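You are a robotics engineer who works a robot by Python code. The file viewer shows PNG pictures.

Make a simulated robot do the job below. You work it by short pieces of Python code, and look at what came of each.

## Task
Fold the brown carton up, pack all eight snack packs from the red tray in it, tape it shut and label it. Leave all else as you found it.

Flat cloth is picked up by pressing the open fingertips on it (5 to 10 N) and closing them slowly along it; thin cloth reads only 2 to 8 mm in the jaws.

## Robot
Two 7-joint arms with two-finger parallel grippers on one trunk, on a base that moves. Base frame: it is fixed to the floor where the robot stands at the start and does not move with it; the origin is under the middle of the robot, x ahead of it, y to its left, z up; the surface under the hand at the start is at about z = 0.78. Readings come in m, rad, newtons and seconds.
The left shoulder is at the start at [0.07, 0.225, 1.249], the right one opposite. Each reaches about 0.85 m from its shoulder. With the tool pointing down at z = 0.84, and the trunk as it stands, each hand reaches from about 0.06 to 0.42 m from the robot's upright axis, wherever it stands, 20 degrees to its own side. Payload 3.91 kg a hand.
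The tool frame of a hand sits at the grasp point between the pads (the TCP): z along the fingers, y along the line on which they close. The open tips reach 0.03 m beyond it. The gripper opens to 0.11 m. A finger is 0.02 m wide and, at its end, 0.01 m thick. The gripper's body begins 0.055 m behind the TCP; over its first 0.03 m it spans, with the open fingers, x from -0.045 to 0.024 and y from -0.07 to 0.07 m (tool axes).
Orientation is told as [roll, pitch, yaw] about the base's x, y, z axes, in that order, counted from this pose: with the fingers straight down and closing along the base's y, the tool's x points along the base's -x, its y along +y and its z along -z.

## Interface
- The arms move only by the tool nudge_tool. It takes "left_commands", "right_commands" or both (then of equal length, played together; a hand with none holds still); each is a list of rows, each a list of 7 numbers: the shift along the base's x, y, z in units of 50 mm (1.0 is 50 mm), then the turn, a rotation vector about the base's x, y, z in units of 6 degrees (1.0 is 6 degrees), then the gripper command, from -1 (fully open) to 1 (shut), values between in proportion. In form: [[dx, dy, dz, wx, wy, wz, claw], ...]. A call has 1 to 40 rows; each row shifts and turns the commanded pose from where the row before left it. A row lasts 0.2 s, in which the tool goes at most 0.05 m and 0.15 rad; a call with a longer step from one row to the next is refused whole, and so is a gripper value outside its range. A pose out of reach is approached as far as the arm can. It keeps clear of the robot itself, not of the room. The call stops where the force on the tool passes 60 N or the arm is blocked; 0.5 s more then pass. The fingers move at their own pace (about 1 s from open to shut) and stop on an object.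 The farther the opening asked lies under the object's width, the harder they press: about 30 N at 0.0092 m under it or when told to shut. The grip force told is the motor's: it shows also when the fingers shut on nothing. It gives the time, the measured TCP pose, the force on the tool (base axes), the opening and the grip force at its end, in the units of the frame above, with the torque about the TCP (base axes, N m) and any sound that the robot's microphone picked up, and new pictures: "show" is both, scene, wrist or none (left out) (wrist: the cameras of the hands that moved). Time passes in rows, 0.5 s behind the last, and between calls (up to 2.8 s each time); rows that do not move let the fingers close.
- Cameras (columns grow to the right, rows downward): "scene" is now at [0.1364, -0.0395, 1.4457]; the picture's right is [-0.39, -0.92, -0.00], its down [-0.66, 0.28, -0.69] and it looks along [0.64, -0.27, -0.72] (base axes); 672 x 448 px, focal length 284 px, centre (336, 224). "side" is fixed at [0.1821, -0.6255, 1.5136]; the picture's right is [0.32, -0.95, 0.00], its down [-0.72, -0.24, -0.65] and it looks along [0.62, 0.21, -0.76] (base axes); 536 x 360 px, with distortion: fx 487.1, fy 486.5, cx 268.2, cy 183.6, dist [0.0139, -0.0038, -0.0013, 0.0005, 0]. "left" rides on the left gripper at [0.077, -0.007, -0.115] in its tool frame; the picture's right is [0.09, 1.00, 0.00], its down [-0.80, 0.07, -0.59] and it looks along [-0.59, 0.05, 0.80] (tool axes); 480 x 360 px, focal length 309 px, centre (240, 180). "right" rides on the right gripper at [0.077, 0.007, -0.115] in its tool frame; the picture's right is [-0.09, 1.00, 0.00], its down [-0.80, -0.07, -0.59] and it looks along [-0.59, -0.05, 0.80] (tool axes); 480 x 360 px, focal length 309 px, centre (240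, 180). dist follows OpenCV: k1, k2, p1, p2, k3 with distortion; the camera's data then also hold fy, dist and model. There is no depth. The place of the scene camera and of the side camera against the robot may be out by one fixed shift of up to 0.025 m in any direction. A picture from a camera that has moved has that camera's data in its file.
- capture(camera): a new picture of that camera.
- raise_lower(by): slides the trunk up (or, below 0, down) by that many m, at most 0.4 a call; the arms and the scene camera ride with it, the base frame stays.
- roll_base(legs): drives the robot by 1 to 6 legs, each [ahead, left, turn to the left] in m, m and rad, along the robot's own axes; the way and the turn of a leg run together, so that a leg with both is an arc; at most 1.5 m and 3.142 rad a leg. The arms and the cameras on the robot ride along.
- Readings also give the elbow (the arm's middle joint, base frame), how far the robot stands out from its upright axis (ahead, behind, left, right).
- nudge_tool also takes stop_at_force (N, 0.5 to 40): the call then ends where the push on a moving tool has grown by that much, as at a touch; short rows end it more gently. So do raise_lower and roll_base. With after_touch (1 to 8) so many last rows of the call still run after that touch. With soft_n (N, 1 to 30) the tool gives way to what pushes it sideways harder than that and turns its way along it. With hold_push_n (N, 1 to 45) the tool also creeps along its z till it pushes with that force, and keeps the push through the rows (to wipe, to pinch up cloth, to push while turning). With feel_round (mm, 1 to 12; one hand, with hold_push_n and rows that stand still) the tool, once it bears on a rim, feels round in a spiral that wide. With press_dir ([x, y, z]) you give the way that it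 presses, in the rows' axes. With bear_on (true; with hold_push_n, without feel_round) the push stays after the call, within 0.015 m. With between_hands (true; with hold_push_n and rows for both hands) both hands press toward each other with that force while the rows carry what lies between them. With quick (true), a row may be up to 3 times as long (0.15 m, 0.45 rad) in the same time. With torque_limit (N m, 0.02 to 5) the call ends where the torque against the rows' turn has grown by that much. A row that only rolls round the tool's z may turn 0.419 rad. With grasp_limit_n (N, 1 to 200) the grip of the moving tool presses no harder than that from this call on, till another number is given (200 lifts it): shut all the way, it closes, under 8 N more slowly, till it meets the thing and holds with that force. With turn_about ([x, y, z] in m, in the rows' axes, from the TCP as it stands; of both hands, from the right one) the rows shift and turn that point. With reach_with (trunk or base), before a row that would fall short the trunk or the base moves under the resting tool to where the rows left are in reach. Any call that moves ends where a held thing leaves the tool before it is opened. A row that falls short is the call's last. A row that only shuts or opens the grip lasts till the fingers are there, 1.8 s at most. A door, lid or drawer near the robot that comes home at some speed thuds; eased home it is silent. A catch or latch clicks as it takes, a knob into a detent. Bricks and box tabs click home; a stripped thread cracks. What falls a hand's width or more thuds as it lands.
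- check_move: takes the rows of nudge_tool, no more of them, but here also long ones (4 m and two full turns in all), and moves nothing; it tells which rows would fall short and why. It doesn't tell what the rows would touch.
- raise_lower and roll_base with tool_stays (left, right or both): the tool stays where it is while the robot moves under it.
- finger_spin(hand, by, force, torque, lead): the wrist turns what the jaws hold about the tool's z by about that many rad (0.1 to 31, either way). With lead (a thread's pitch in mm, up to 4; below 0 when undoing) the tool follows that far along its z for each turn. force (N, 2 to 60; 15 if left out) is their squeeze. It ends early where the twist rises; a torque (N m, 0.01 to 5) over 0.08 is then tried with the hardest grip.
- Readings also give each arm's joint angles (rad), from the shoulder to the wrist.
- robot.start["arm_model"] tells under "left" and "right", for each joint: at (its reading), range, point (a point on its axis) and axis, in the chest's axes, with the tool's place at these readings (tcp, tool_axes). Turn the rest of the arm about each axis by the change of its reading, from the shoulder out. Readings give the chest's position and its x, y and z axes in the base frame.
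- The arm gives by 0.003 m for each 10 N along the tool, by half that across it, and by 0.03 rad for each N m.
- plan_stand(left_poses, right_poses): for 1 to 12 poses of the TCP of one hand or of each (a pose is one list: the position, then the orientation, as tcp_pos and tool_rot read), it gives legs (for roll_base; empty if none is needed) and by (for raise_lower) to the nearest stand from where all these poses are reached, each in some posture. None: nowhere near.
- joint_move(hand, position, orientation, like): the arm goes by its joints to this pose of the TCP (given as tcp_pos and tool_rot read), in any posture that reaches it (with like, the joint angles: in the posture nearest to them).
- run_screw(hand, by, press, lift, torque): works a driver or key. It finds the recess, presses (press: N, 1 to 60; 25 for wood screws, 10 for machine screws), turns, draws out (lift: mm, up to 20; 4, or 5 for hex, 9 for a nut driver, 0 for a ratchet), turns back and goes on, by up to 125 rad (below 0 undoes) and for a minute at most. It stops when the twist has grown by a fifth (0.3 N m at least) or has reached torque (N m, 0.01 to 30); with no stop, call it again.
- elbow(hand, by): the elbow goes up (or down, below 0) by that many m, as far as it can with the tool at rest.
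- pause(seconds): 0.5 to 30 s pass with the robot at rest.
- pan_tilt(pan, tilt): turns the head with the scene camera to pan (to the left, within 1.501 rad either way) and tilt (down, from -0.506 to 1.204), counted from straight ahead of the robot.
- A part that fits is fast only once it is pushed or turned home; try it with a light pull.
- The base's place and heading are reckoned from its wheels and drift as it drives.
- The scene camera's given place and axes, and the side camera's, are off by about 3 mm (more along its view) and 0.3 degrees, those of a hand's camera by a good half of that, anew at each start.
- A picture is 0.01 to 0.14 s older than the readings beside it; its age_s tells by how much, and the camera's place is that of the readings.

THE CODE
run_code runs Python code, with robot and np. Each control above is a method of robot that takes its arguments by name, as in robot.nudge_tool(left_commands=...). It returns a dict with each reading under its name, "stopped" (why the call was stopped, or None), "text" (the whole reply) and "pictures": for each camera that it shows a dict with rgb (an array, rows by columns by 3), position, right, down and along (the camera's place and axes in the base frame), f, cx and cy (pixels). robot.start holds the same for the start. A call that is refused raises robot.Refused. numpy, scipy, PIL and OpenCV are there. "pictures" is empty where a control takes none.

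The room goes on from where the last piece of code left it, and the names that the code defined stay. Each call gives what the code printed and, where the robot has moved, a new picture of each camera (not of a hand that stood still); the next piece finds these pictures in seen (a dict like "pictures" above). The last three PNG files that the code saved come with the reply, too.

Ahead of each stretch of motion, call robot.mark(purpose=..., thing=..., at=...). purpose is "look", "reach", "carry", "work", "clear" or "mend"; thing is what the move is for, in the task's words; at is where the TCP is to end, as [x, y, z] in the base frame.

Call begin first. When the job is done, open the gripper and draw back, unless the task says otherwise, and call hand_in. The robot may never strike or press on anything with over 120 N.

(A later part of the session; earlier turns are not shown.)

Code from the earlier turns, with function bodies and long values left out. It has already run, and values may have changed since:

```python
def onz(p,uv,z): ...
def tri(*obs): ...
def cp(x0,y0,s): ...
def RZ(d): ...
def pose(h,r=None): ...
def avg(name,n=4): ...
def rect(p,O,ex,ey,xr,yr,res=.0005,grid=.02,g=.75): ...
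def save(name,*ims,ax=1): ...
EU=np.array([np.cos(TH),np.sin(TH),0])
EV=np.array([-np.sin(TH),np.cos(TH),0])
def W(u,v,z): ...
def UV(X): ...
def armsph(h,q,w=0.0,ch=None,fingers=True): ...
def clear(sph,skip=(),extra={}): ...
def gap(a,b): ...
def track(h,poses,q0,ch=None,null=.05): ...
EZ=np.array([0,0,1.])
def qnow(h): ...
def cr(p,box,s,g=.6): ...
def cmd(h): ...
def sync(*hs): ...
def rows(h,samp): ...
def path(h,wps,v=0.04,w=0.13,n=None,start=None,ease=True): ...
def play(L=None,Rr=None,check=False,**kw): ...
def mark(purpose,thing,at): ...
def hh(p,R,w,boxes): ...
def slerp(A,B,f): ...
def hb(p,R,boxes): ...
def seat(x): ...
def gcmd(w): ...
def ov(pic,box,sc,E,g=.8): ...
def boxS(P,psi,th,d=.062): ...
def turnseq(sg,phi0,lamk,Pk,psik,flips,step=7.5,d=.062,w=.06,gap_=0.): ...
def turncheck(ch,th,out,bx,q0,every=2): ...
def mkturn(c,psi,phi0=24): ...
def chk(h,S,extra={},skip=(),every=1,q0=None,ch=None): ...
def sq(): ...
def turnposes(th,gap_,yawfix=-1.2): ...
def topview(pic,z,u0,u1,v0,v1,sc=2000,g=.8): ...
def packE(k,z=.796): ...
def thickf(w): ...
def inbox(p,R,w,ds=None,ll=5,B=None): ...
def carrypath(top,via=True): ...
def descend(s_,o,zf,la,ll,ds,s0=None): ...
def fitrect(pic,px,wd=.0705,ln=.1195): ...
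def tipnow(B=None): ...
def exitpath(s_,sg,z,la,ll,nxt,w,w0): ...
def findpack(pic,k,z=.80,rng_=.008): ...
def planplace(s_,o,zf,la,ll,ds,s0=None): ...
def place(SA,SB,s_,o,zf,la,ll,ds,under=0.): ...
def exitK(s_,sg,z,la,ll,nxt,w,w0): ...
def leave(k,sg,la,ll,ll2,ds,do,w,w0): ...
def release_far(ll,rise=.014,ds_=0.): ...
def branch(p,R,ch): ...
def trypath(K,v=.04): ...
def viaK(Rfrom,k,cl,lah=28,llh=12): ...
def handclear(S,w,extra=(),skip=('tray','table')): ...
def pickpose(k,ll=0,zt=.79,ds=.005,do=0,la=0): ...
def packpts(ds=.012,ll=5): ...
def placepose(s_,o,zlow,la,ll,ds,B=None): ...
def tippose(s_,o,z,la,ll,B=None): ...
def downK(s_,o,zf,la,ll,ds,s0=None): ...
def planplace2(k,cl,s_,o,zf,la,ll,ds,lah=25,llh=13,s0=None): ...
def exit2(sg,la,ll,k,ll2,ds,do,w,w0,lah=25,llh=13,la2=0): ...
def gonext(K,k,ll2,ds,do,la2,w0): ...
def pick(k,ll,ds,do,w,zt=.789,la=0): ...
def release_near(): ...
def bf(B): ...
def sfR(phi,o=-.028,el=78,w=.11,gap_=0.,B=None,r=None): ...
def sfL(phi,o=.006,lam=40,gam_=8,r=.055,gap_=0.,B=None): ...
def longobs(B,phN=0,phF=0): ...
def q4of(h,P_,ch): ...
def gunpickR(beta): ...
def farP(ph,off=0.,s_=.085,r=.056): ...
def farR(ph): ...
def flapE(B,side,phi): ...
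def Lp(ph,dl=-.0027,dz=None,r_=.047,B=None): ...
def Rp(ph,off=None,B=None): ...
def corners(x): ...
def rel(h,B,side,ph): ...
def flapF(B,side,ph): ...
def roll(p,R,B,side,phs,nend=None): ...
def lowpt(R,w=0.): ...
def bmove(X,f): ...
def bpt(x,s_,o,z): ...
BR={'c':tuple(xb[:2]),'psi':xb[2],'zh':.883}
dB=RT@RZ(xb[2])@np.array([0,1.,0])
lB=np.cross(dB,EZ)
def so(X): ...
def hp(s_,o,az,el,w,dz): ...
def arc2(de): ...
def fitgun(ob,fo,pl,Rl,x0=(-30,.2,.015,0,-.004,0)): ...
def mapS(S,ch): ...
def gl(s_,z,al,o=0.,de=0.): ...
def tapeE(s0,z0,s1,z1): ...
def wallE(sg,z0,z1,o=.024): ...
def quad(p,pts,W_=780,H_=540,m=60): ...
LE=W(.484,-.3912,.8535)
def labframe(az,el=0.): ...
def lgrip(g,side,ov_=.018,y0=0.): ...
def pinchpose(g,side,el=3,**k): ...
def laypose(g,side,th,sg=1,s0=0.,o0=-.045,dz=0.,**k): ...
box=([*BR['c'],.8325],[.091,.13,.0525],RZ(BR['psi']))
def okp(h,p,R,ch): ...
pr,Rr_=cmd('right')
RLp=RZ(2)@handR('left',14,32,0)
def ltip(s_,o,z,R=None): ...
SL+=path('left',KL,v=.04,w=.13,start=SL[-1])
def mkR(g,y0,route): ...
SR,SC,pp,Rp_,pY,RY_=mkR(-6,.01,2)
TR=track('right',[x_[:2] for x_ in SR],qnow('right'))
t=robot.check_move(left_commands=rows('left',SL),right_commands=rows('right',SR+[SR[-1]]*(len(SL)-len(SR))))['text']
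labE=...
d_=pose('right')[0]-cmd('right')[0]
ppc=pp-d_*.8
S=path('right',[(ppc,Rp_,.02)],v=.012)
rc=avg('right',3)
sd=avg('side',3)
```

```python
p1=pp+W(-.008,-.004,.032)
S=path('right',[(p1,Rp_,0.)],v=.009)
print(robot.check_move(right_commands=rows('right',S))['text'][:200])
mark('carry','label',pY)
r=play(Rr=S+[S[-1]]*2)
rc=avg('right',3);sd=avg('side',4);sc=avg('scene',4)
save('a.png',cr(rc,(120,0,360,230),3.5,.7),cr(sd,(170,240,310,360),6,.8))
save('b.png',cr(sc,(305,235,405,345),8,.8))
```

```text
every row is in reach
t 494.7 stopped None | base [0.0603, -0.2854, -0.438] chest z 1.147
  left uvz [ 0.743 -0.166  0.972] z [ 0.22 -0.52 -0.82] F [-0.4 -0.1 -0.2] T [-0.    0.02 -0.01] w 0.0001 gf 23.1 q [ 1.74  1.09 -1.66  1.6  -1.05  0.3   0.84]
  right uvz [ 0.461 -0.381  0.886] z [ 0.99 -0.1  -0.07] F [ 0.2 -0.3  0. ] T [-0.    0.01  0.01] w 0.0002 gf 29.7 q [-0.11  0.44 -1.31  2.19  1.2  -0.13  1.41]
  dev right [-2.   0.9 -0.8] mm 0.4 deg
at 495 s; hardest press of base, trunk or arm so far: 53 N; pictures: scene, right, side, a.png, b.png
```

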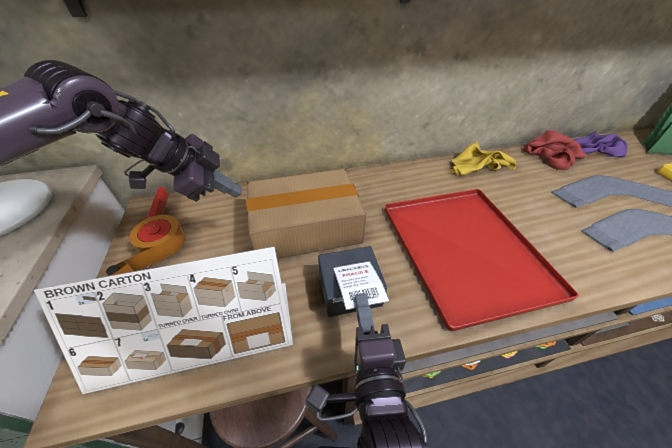

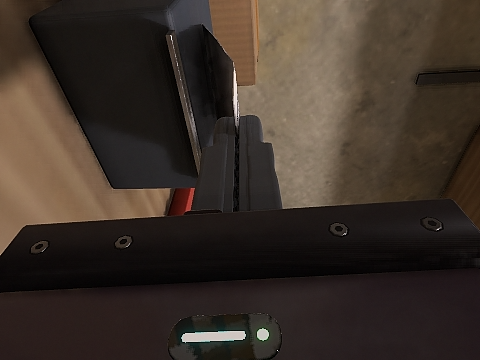

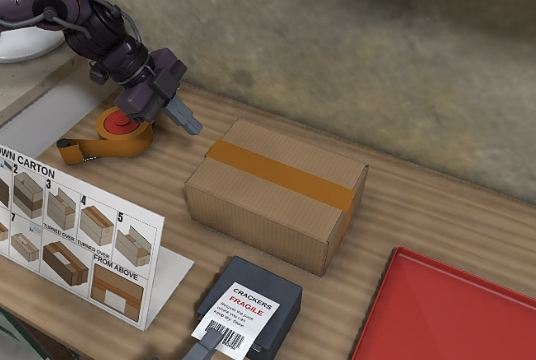

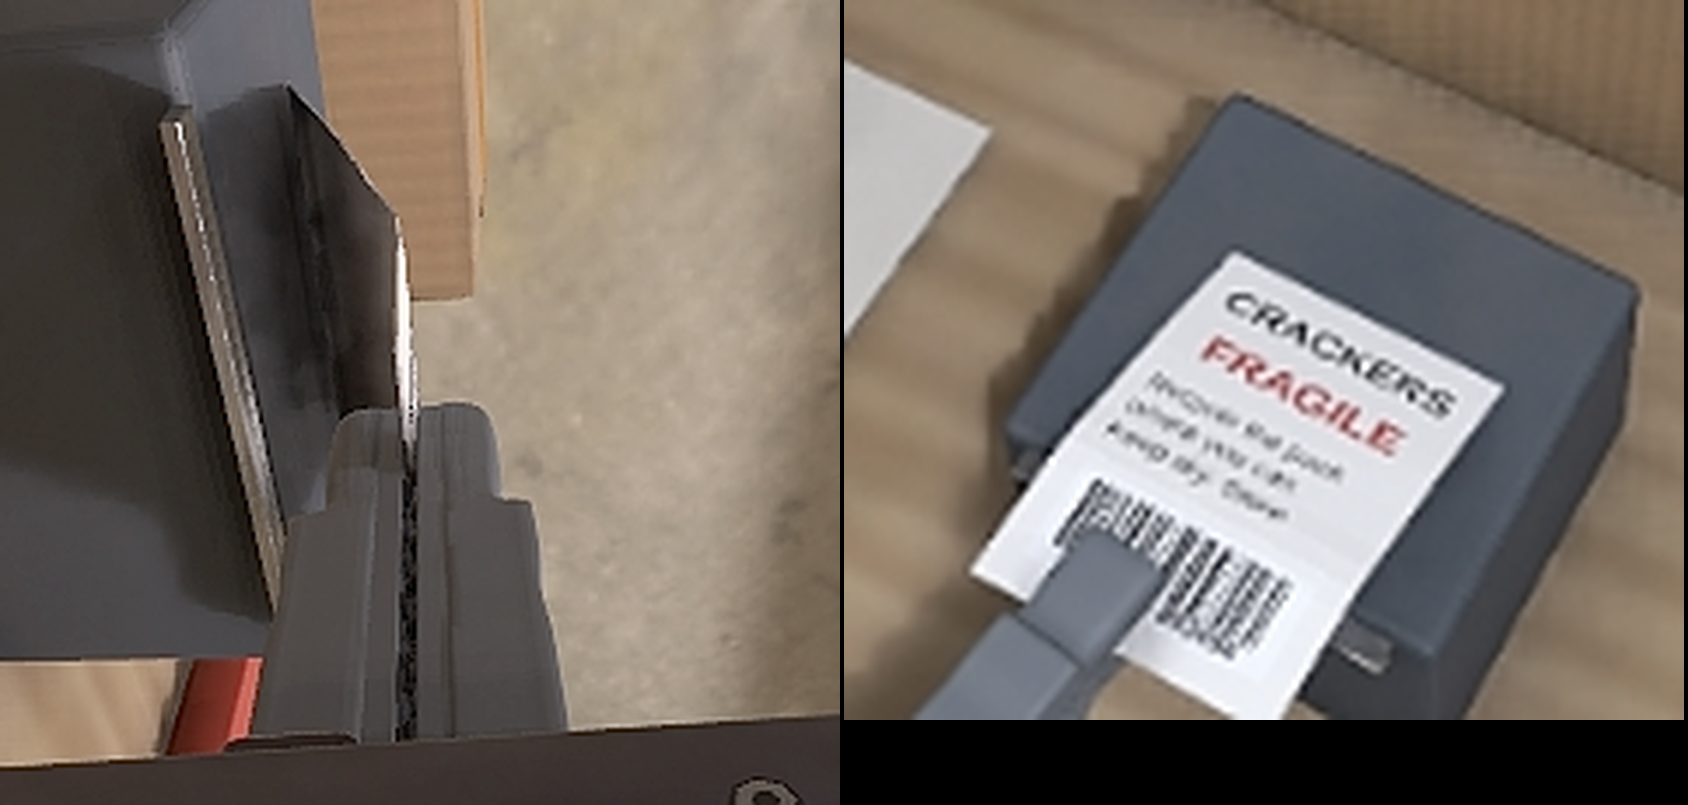

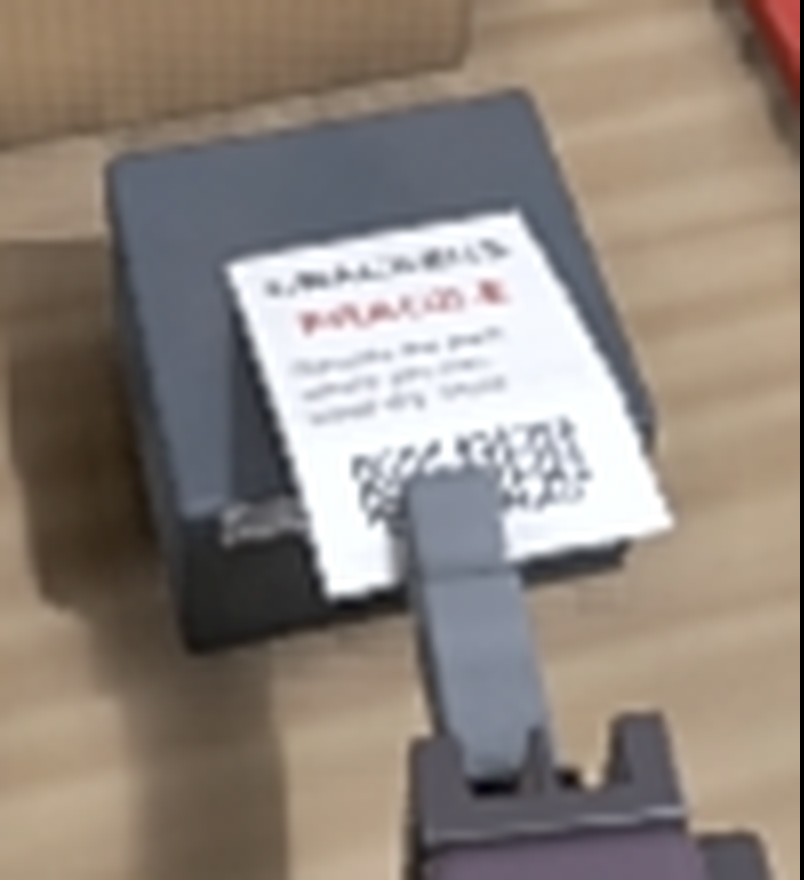

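```python
LG=dict(ov_=.017,y0=.010)
pY,RY_=laypose(-6,1,12,**LG)
pH=W(UV(pY)[0],UV(pY)[1]+.0,.985)
KC=[(W(.468,-.42,.915),slerp(Rp_,RY_,.04),0.),(W(.50,-.475,.945),slerp(Rp_,RY_,.17),0.),(W(.585,-.49,.975),slerp(Rp_,RY_,.52),0.),(W(.685,-.445,.988),slerp(Rp_,RY_,.9),0.),(pH,RY_,0.)]
SC=path('right',KC,v=.035,w=.11)
print(UV(pY),len(SC));play(Rr=SC,check=True)
T=chk('right',SC,{'box':box},skip=('label',),every=2)
spL=armsph('left',qnow('left'));print(gap(armsph('right',T[-1][0]),spL))
```

```text
[ 0.727 -0.39   0.912] 17
every row is in reach
r 0 [ 0.465 -0.396  0.897] [-0.1   0.51 -1.3   2.26  1.18 -0.17  1.41] e0.000 (0.038, 'disp')
r 2 [ 0.486 -0.451  0.932] [ 0.02  0.88 -1.16  2.42  0.93 -0.37  1.73] e0.000 (0.065, 'disp')
r 4 [ 0.519 -0.478  0.952] [ 0.22  1.19 -1.02  2.4   0.51 -0.35  2.27] e0.000 (0.078, 'disp')
r 6 [ 0.552 -0.484  0.963] [ 0.4   1.25 -0.93  2.28  0.15 -0.14  2.55] e0.000 (0.074, 'disp')
r 8 [ 0.585 -0.49   0.975] [ 0.58  1.18 -0.89  2.09 -0.14  0.13  2.65] e0.000 (0.091, 'disp')
r 10 [ 0.621 -0.474  0.98 ] [ 0.78  1.   -0.93  1.85 -0.41  0.36  2.59] e0.000 (0.093, 'disp')
r 12 [ 0.657 -0.457  0.984] [ 1.01  0.8  -1.03  1.54 -0.64  0.6   2.48] e0.000 (0.085, 'box')
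r 14 [ 0.695 -0.432  0.987] [ 1.26  0.56 -1.23  1.15 -0.81  0.86  2.31] e0.000 (0.066, 'box')
r 16 [ 0.727 -0.39   0.985] [ 1.41  0.28 -1.45  0.78 -0.83  1.1   2.24] e0.000 (0.043, 'box')
0.1741308655600979
at 495 s; hardest press of base, trunk or arm so far: 53 N; pictures: scene, side
```

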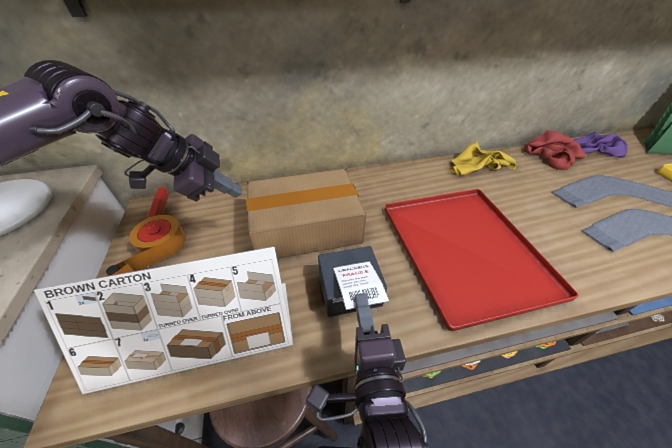

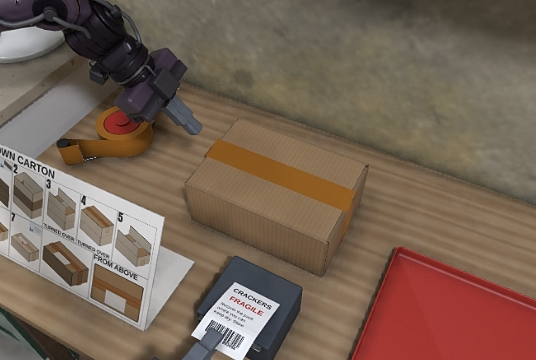

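```python
mark('carry','label',pY)
r=play(Rr=SC+[SC[-1]]*3)
rc=avg('right',3);sd=avg('side',5);sc=avg('scene',5);lc=avg('left',3)
save('a.png',cr(sd,(200,130,380,290),5.5,.8),cr(sc,(270,140,390,260),7,.8))
save('b.png',cr(rc,(0,0,480,240),2,.7),cr(lc,(60,0,420,240),2,.7))
```

```text
t 499.6 stopped None | base [0.0604, -0.2854, -0.438] chest z 1.1467
  left uvz [ 0.744 -0.167  0.971] z [ 0.22 -0.52 -0.82] F [-0.1 -0.1 -0.1] T [ 0.01 -0.03 -0.01] w 0.0001 gf 23.4 q [ 1.74  1.09 -1.66  1.6  -1.05  0.3   0.84]
  right uvz [ 0.724 -0.389  0.984] z [ 0.07  0.98 -0.21] F [ 0.3  0.1 -0.1] T [0.04 0.01 0.02] w 0.0002 gf 30.1 q [ 1.42  0.26 -1.47  0.75 -0.84  1.12  2.22]
  dev right [-2.   1.5 -1.4] mm 0.6 deg
at 500 s; hardest press of base, trunk or arm so far: 53 N; pictures: scene, right, side, a.png, b.png
```

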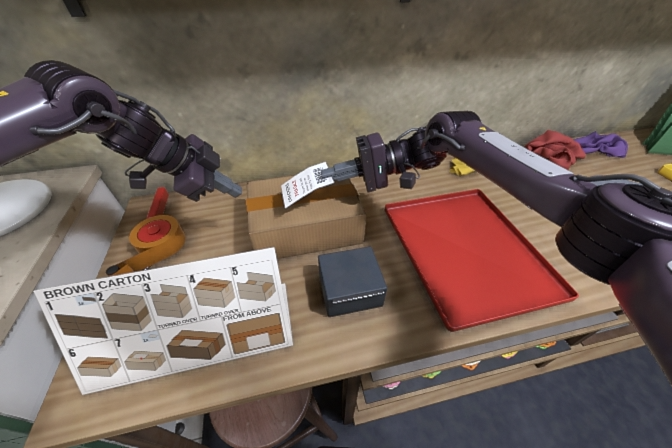

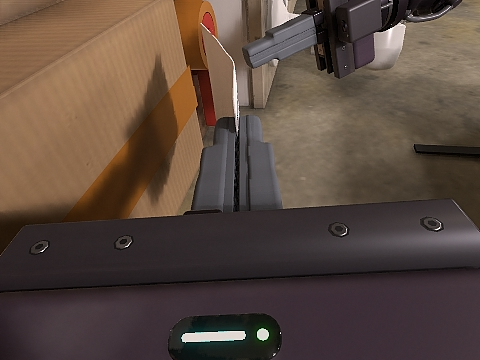

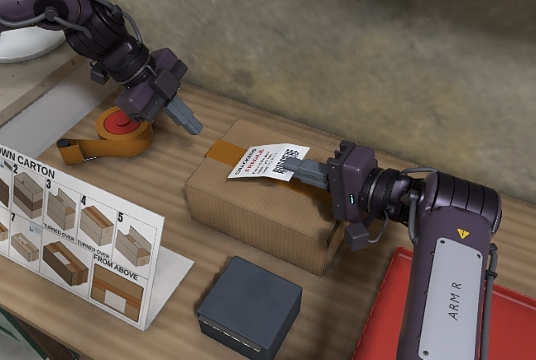

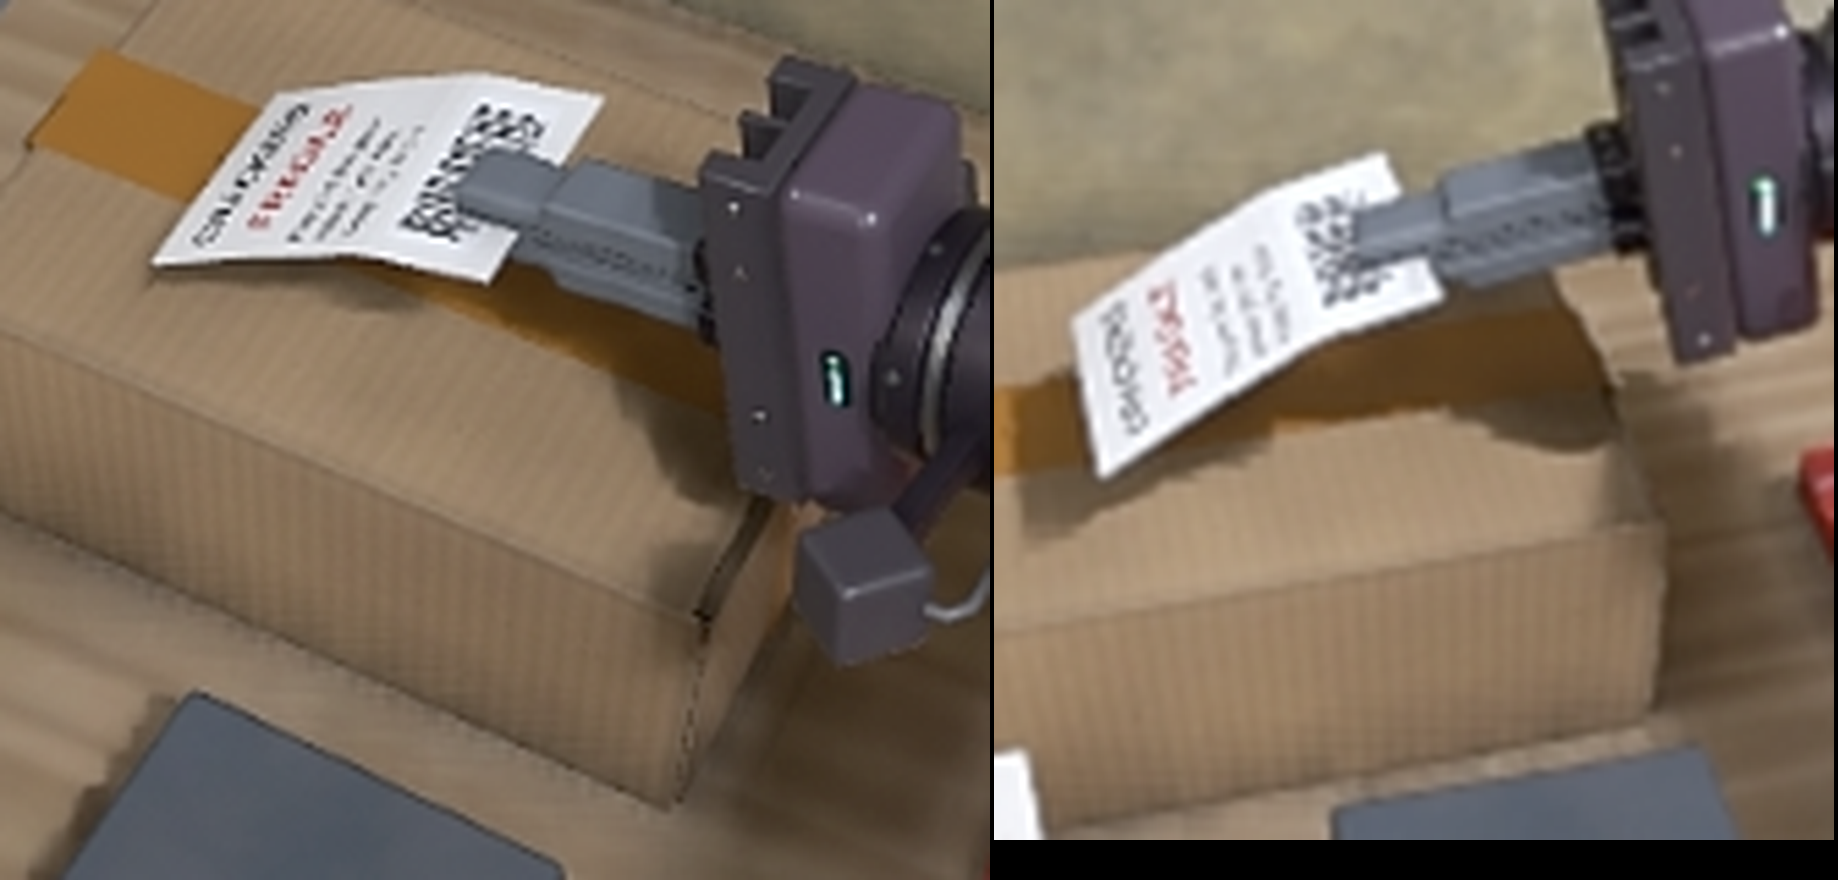

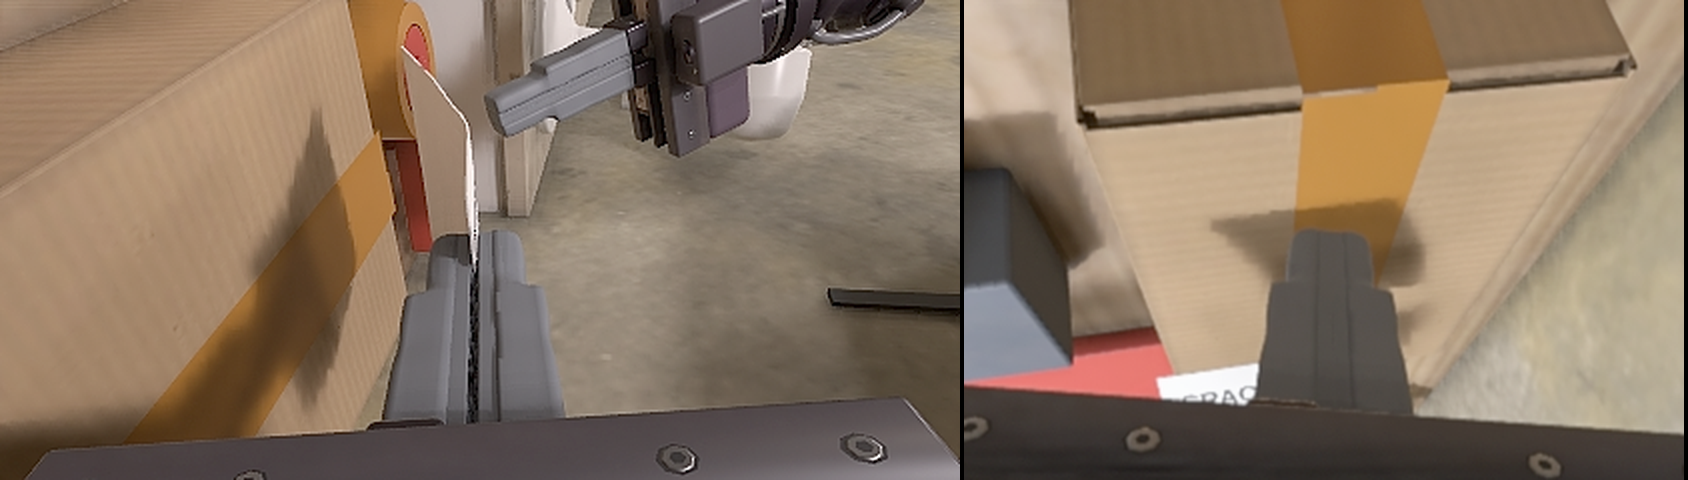

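```python
b=cp(200,130,5.5);a=cp(270,140,7)
def sob(X): X=X-W(*BR['c'],.885);return np.array([X@dB,X@lB,X[2]])
PT={}
for nm,y_,x_ in(('farN',(152,265),(1101,478)),('farF',(277,92),(1071,318)),('h1N',(350,256),(1325,340)),('h1F',(485,72),(1270,188)),('endN',(490,283),(1445,298)),('endF',(604,95),(1384,152)),('boxNR',(703,620),(1660,523)),('boxNRb',(672,808),(1655,708))):
    X,e=tri((sc,a(x_[0]-994,x_[1])),(sd,b(*y_)));PT[nm]=sob(X);print(nm,PT[nm].round(4).tolist(),e)
print('tape left end',sob(onz(sd,b(28,145),.886)).round(4),sob(onz(sd,b(103,51),.886)).round(4))
p,R=pose('right');o,Rg=lgrip(-6,1,**LG);M=R@Rg.T;O=p-M@o
print('model end',sob(O+M@[0,.038,0]).round(4).tolist(),sob(O+M@[0,-.038,0]).round(4).tolist(),'h1',sob(O+M@[.038,.038,0]).round(4).tolist(),'tip',sob(p+.03*R[:,2]).round(4).tolist())
for k in('far','h1','end'): d=PT[k+'F']-PT[k+'N'];print(k,'yaw',np.degrees(np.arctan2(d[0],d[1])).round(1),'w',np.linalg.norm(d).round(4),'mid',((PT[k+'F']+PT[k+'N'])/2).round(4).tolist())
```

```text
farN [0.0443, -0.084, 0.0465] [0.0008, 0.0008]
farF [0.0452, -0.009, 0.0485] [0.0005, 0.0005]
h1N [-0.0231, -0.0918, 0.092] [0.0014, 0.0014]
h1F [-0.0218, -0.0085, 0.0865] [0.0005, 0.0005]
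endN [-0.0597, -0.0845, 0.0941] [0.0008, 0.0008]
endF [-0.0579, -0.0094, 0.0947] [0.0006, 0.0006]
boxNR [-0.1301, -0.0881, -0.0073] [0.0008, 0.0008]
boxNRb [-0.1323, -0.0974, -0.0911] [0.0005, 0.0005]
tape left end [ 0.128 -0.024  0.001] [0.129 0.023 0.001]
model end [-0.0532, -0.0851, 0.0957] [-0.0524, -0.0091, 0.0957] h1 [-0.016, -0.0855, 0.0876] tip [-0.0373, -0.0573, 0.0923]
far yaw 0.7 w 0.075 mid [0.0447, -0.0465, 0.0475]
h1 yaw 0.9 w 0.0835 mid [-0.0225, -0.0501, 0.0892]
end yaw 1.3 w 0.0752 mid [-0.0588, -0.047, 0.0944]
at 500 s; hardest press of base, trunk or arm so far: 53 N; pictures: none, as the robot has not moved
```

```python
pm,Rm=pose('right');pc,Rc=cmd('right');dv=pm-pc
def tipcmd(s_,z,th,o=-.0558):
    R=labframe(BR['psi']+90,th)@Rg
    tipm=W(*BR['c'],.885+z+.0013)+(s_+.0017)*dB+o*lB
    return tipm-.03*R[:,2]-dv*.7,R,1.
KT=[(-.036,.086,13.5),(-.030,.076,16),(-.024,.064,18.5),(-.021,.053,20),(-.0235,.047,21),(-.0275,.040,22),(-.0315,.030,24),(-.034,.021,25.5),(-.0345,.018,26)]
SR=[tipcmd(*k) for k in KT]
bx2=([*BR['c'],.8325],[.0905,.129,.0525],RZ(BR['psi']))
for x_ in SR: print(UV(x_[0]),hh(x_[0]+dv*.7,x_[1],0.,{'box':bx2}),hb(x_[0]+dv*.7,x_[1],{'box':bx2}))
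pl,Rl=cmd('left')
SL=[(pl,Rl,1.)]*4+path('left',[(ltip(.075,-.045,.04),RLp,0.),(ltip(.038,-.045,.014),RLp,0.)],v=.022)
print(len(SL),len(SR))
TR=track('right',[x_[:2] for x_ in SR],qnow('right'));TL=track('left',[x_[:2] for x_ in SL],qnow('left'))
print(gap(armsph('right',TR[-1][0]),armsph('left',TL[-1][0])),clear(armsph('right',TR[-1][0]),('label',)),clear(armsph('left',TL[-1][0]),('label',)),TR[-1][0].round(2))
play(SL,SR,check=True);
```

```text
[ 0.727 -0.387  0.98 ] (0.038, 'b-box') (0.038, 'box')
[ 0.727 -0.38   0.972] (0.033, 'b-box') (0.033, 'box')
[ 0.727 -0.374  0.961] (0.025, 'b-box') (0.025, 'box')
[ 0.727 -0.371  0.95 ] (0.017, 'b-box') (0.017, 'box')
[ 0.727 -0.373  0.945] (0.012, 'b-box') (0.012, 'box')
[ 0.727 -0.377  0.938] (0.007, 'b-box') (0.007, 'box')
[ 0.727 -0.381  0.929] (0.004, 'b-box') (0.004, 'box')
[ 0.727 -0.383  0.921] (0.005, 'b-box') (0.005, 'box')
[ 0.727 -0.383  0.918] (0.004, 'b-box') (0.004, 'box')
11 9
0.05853877333665357 (0.081, 'disp') (0.059, 'card') [ 1.44  0.23 -1.6   0.76 -0.85  0.96  2.18]
every row is in reach
at 500 s; hardest press of base, trunk or arm so far: 53 N; pictures: scene, side
```

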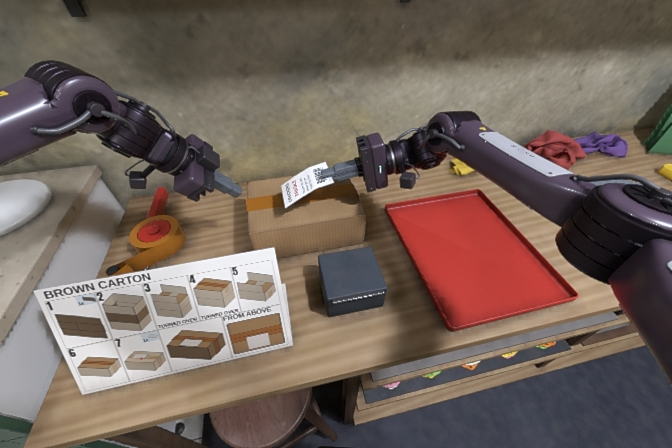

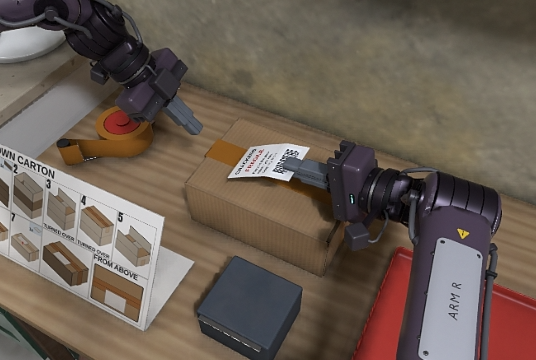

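```python
KT=[(-.036,.086,13.5),(-.030,.076,16),(-.024,.064,18.5),(-.0205,.054,20.5),(-.023,.047,22),(-.0275,.040,23.5),(-.0315,.030,25.5),(-.034,.021,27),(-.0345,.018,27.5)]
SR=[tipcmd(*k) for k in KT]
mark('carry','label',SR[-1][0])
r=play(SL+[SL[-1]]*2,SR)
rc=avg('right',3);sd=avg('side',5);sc=avg('scene',5);lc=avg('left',3)
def labT(z=.886,dv_=0.): return np.array([W(*BR['c'],z)+s_*dB+o*lB+dv_*EV for s_,o in((.057,-.007),(.057,-.083),(-.057,-.083),(-.057,-.007),(.057,-.007))])
save('a.png',ov(sd,(180,110,360,270),5.5,[labT()],.8),ov(sc,(255,150,385,260),7,[labT()],.8))
save('b.png',cr(rc,(0,0,480,240),2,.7),cr(lc,(60,0,420,240),2,.7))
```

```text
t 502.9 stopped None | base [0.0604, -0.2854, -0.438] chest z 1.1488
  left uvz [ 0.74  -0.267  0.931] z [ 0.22 -0.52 -0.82] F [-0.2 -0.2  0. ] T [ 0.01  0.02 -0.01] w 0.0001 gf 23.1 q [ 1.63  0.87 -1.66  1.57 -0.93  0.15  0.98]
  right uvz [ 0.725 -0.383  0.918] z [ 0.07  0.88 -0.47] F [-0.6 -0.2 -0. ] T [-0.02  0.03  0.03] w 0.0002 gf 29.6 q [ 1.46  0.21 -1.66  0.74 -0.81  0.98  2.22]
  dev left [ 0.4  2.5 -0.1] mm 0.1 deg
  dev right [-1.4  0.1 -1. ] mm 0.6 deg
at 503 s; hardest press of base, trunk or arm so far: 53 N; pictures: scene, right, left, side, a.png, b.png
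```

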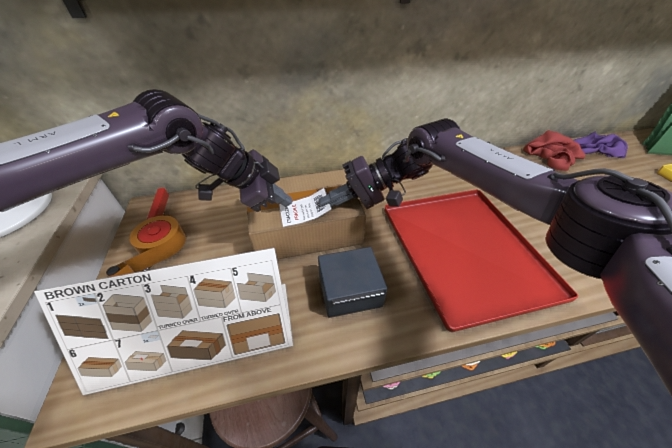

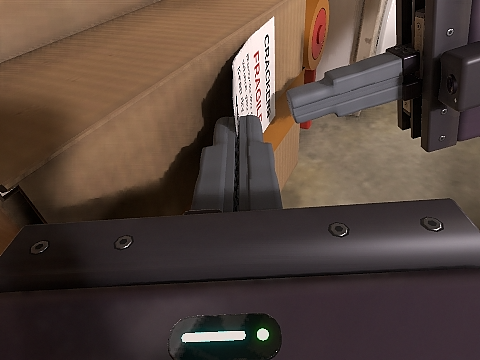

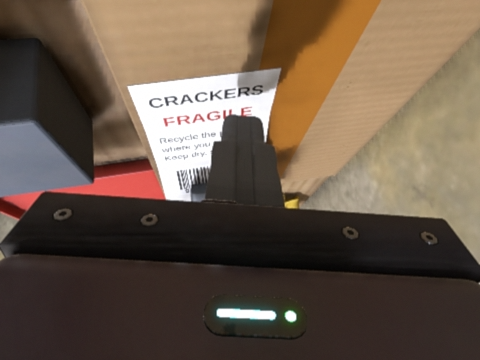

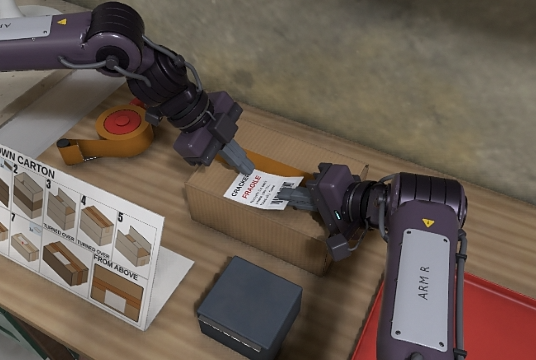

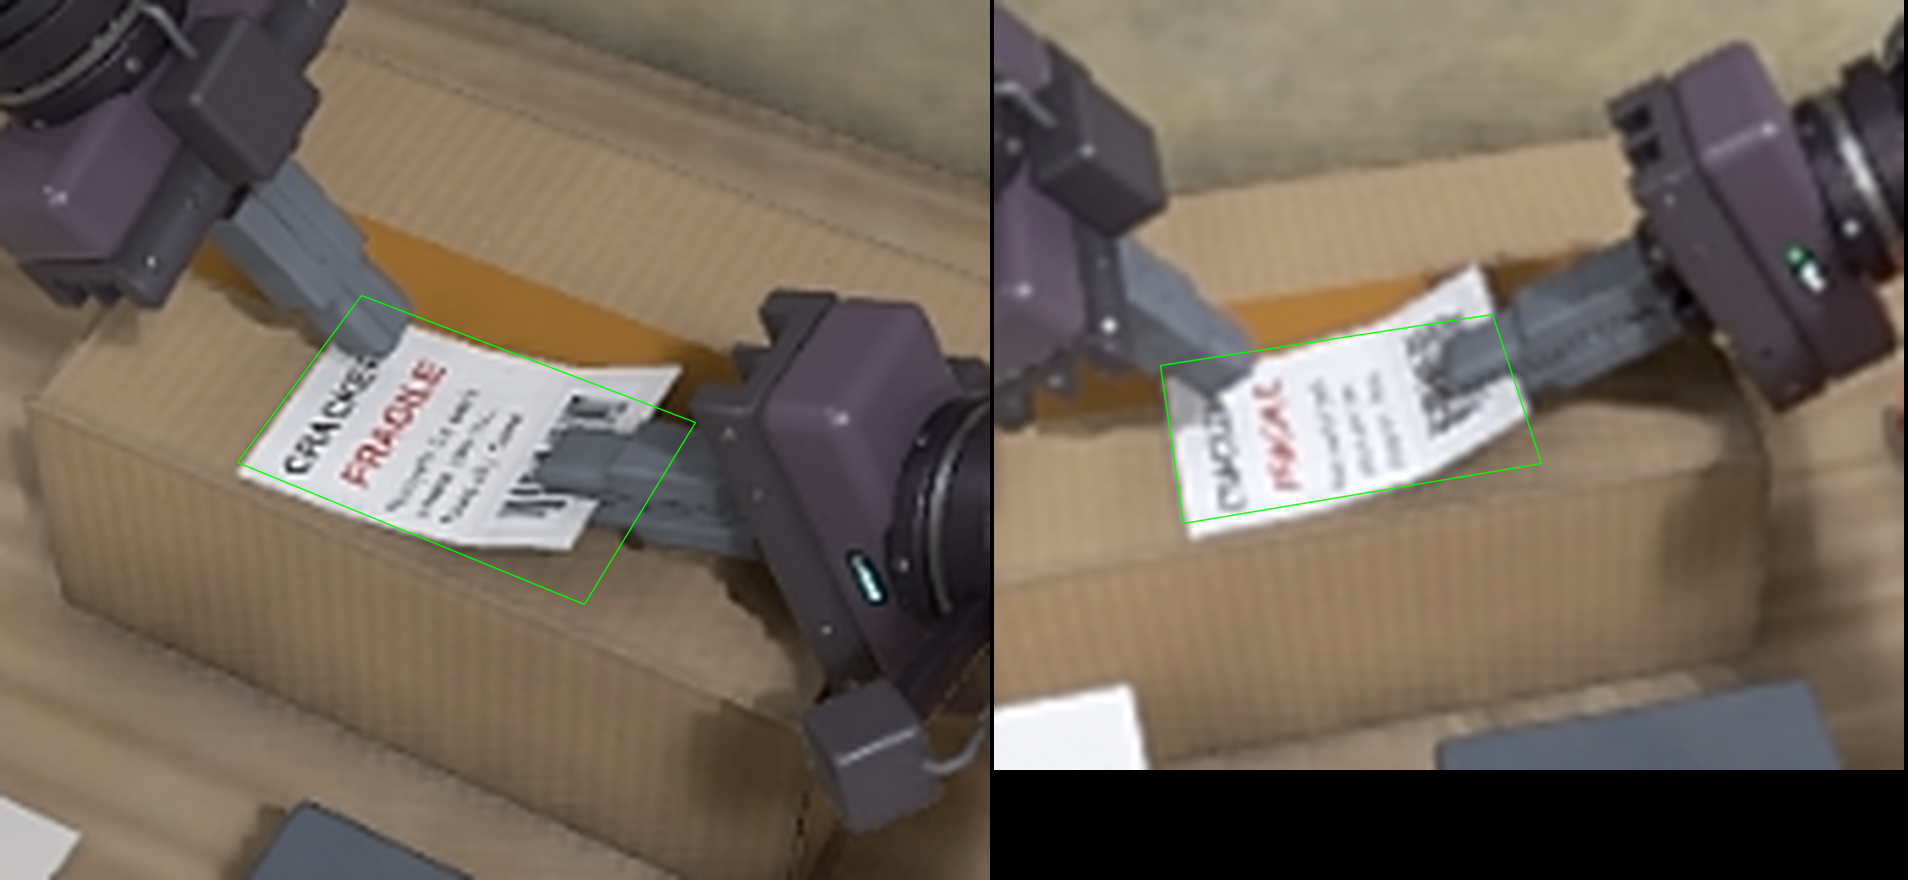

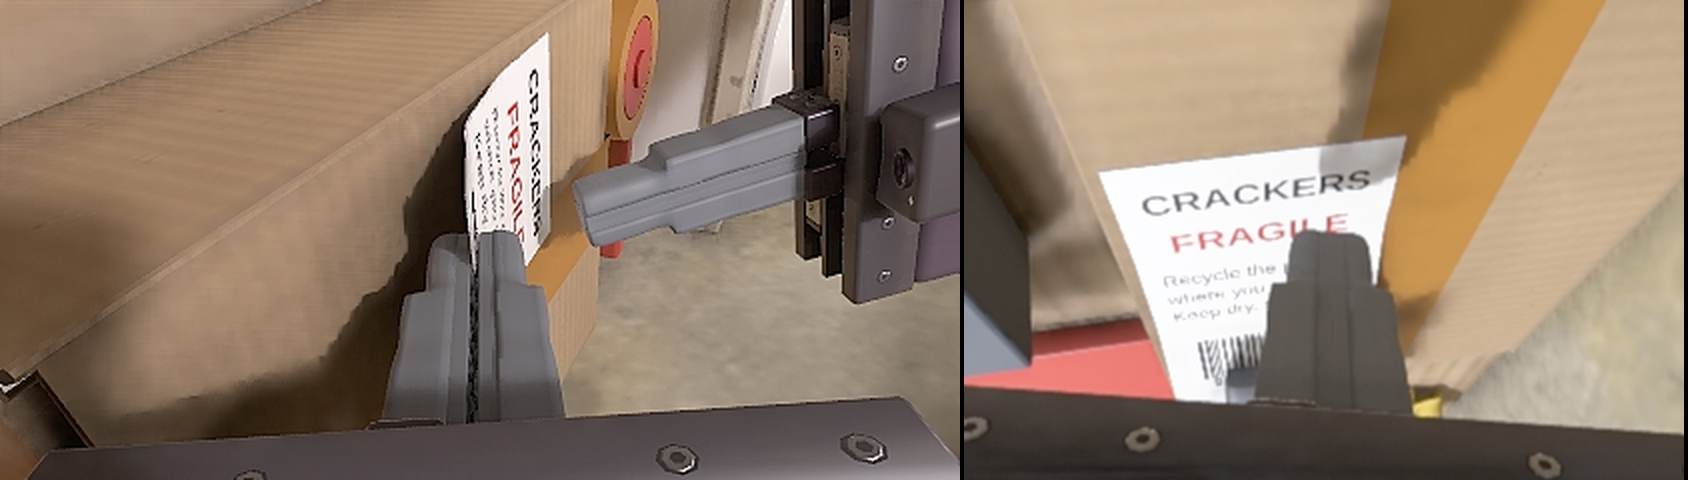

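```python
O_=W(*BR['c'],.8845)
save('a.png',rect(lc,O_+.008*EV,-dB,lB,(-.10,.02),(-.11,.04),res=.00015,grid=.01),rect(sd,O_,-dB,lB,(-.10,.04),(-.11,.04),res=.00015,grid=.01))
```

```text
at 503 s; hardest press of base, trunk or arm so far: 53 N; pictures: a.png
```

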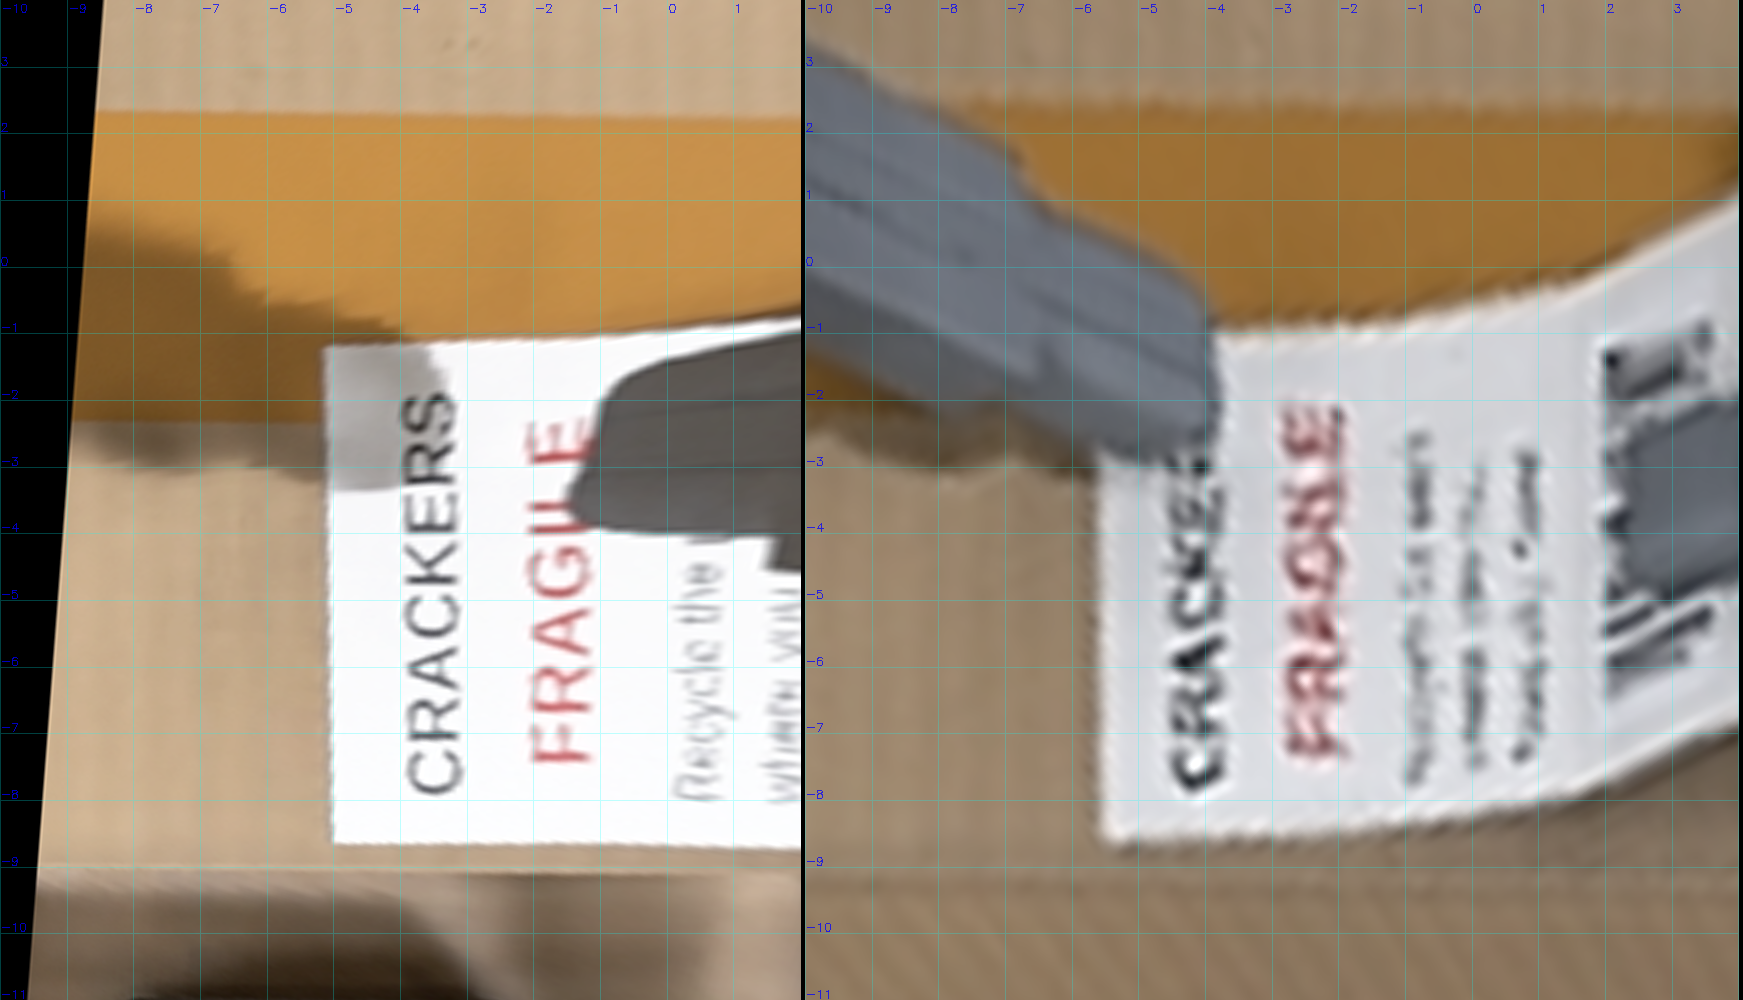

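```python
pL1=ltip(.037,-.048,-.0075)
SL=path('left',[(ltip(.037,-.048,.002),RLp,0.),(pL1,RLp,0.)],v=.008)
n0=len(SL)+1
pc,Rc=cmd('right');zc=Rc[:,2];g1=gcmd(.010)
SR=[(pc,Rc,1.)]*n0+[(pc+.002*EZ,Rc,g1),(pc+.005*EZ,Rc,g1),(pc+.005*EZ,Rc,g1)]
SR+=[(pc+.005*EZ-k*zc,Rc,g1) for k in(.006,.016,.028)]
Rh=labframe(BR['psi']+90,30)@Rg
def rtip(s_,o,z): return W(*BR['c'],.8845+z)+s_*dB+o*lB-lowpt(Rh)
SR+=path('right',[(rtip(-.098,-.056,.012),Rh,0.),(rtip(-.104,-.056,.0),Rh,0.),(rtip(-.104,-.056,-.008),Rh,0.)],v=.016,start=SR[-1])
for x_ in SR[n0:]: print(UV(x_[0]),round(x_[2],2),hh(x_[0],x_[1],(1-x_[2])*.055,{'box':bx2}),hb(x_[0],x_[1],{'box':bx2}))
TR=track('right',[x_[:2] for x_ in SR],qnow('right'));print(TR[-1][0].round(2),clear(armsph('right',TR[-1][0]),('label',)))
play(SL,SR,check=True);
```

```text
[ 0.727 -0.383  0.921] 0.82 (0.008, 'f-box') (0.009, 'box')
[ 0.727 -0.383  0.924] 0.82 (0.01, 'b-box') (0.01, 'box')
[ 0.727 -0.383  0.924] 0.82 (0.01, 'b-box') (0.01, 'box')
[ 0.726 -0.388  0.927] 0.82 (0.013, 'f-box') (0.016, 'box')
[ 0.726 -0.397  0.931] 0.82 (0.018, 'f-box') (0.026, 'box')
[ 0.725 -0.407  0.937] 0.82 (0.023, 'f-box') (0.037, 'box')
[ 0.727 -0.414  0.934] 0.85 (0.021, 'f-box') (0.042, 'box')
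[ 0.732 -0.427  0.928] 0.92 (0.017, 'f-box') (0.052, 'box')
[ 0.737 -0.44   0.922] 0.99 (0.012, 'f-box') (0.061, 'box')
[ 0.737 -0.447  0.909] 1.0 (-0.001, 'f-box') (0.061, 'box')
[ 0.737 -0.447  0.901] 1.0 (-0.009, 'f-box') (0.057, 'box')
[ 1.49  0.19 -1.84  0.57 -0.77  1.17  2.17] (0.066, 'tray')
every row is in reach
at 503 s; hardest press of base, trunk or arm so far: 53 N; pictures: scene, side
```

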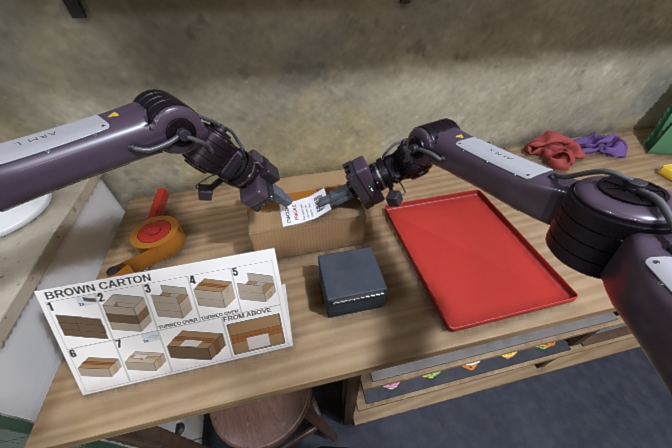

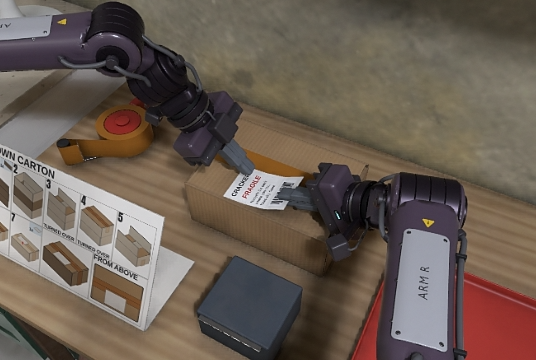

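```python
SR2=SR[:n0+3]+[SR[n0+2]]+SR[n0+3:]
mark('work','label',pL1)
r=play(SL,SR2+[SR2[-1]]*2)
rc=avg('right',2);sd=avg('side',4);sc=avg('scene',4);lc=avg('left',2)
save('a.png',ov(sd,(180,110,360,270),5.5,[labT()],.8),ov(sc,(255,150,385,260),7,[labT()],.8))
save('b.png',cr(rc,(0,0,480,240),2,.7),cr(lc,(60,0,420,240),2,.7))
```

```text
t 506.7 stopped None | base [0.0604, -0.2854, -0.438] chest z 1.1491
  left uvz [ 0.737 -0.27   0.916] z [ 0.23 -0.53 -0.82] F [ 1.1 -0.2  7.8] T [-0.1  -0.06 -0.03] w 0.0001 gf 24.3 q [ 1.59  0.87 -1.66  1.58 -0.89  0.13  0.97]
  right uvz [ 0.733 -0.446  0.906] z [ 0.07  0.87 -0.48] F [-1.9 -0.2 12.4] T [0.28 0.1  0.03] w 0.0002 gf 0.1 q [ 1.49  0.16 -1.87  0.52 -0.76  1.22  2.17]
  dev left [-0.   1.   6.3] mm 0.5 deg
  dev right [-3.9  1.5  4.7] mm 1.1 deg
at 507 s; hardest press of base, trunk or arm so far: 53 N; pictures: scene, right, left, side, a.png, b.png
```

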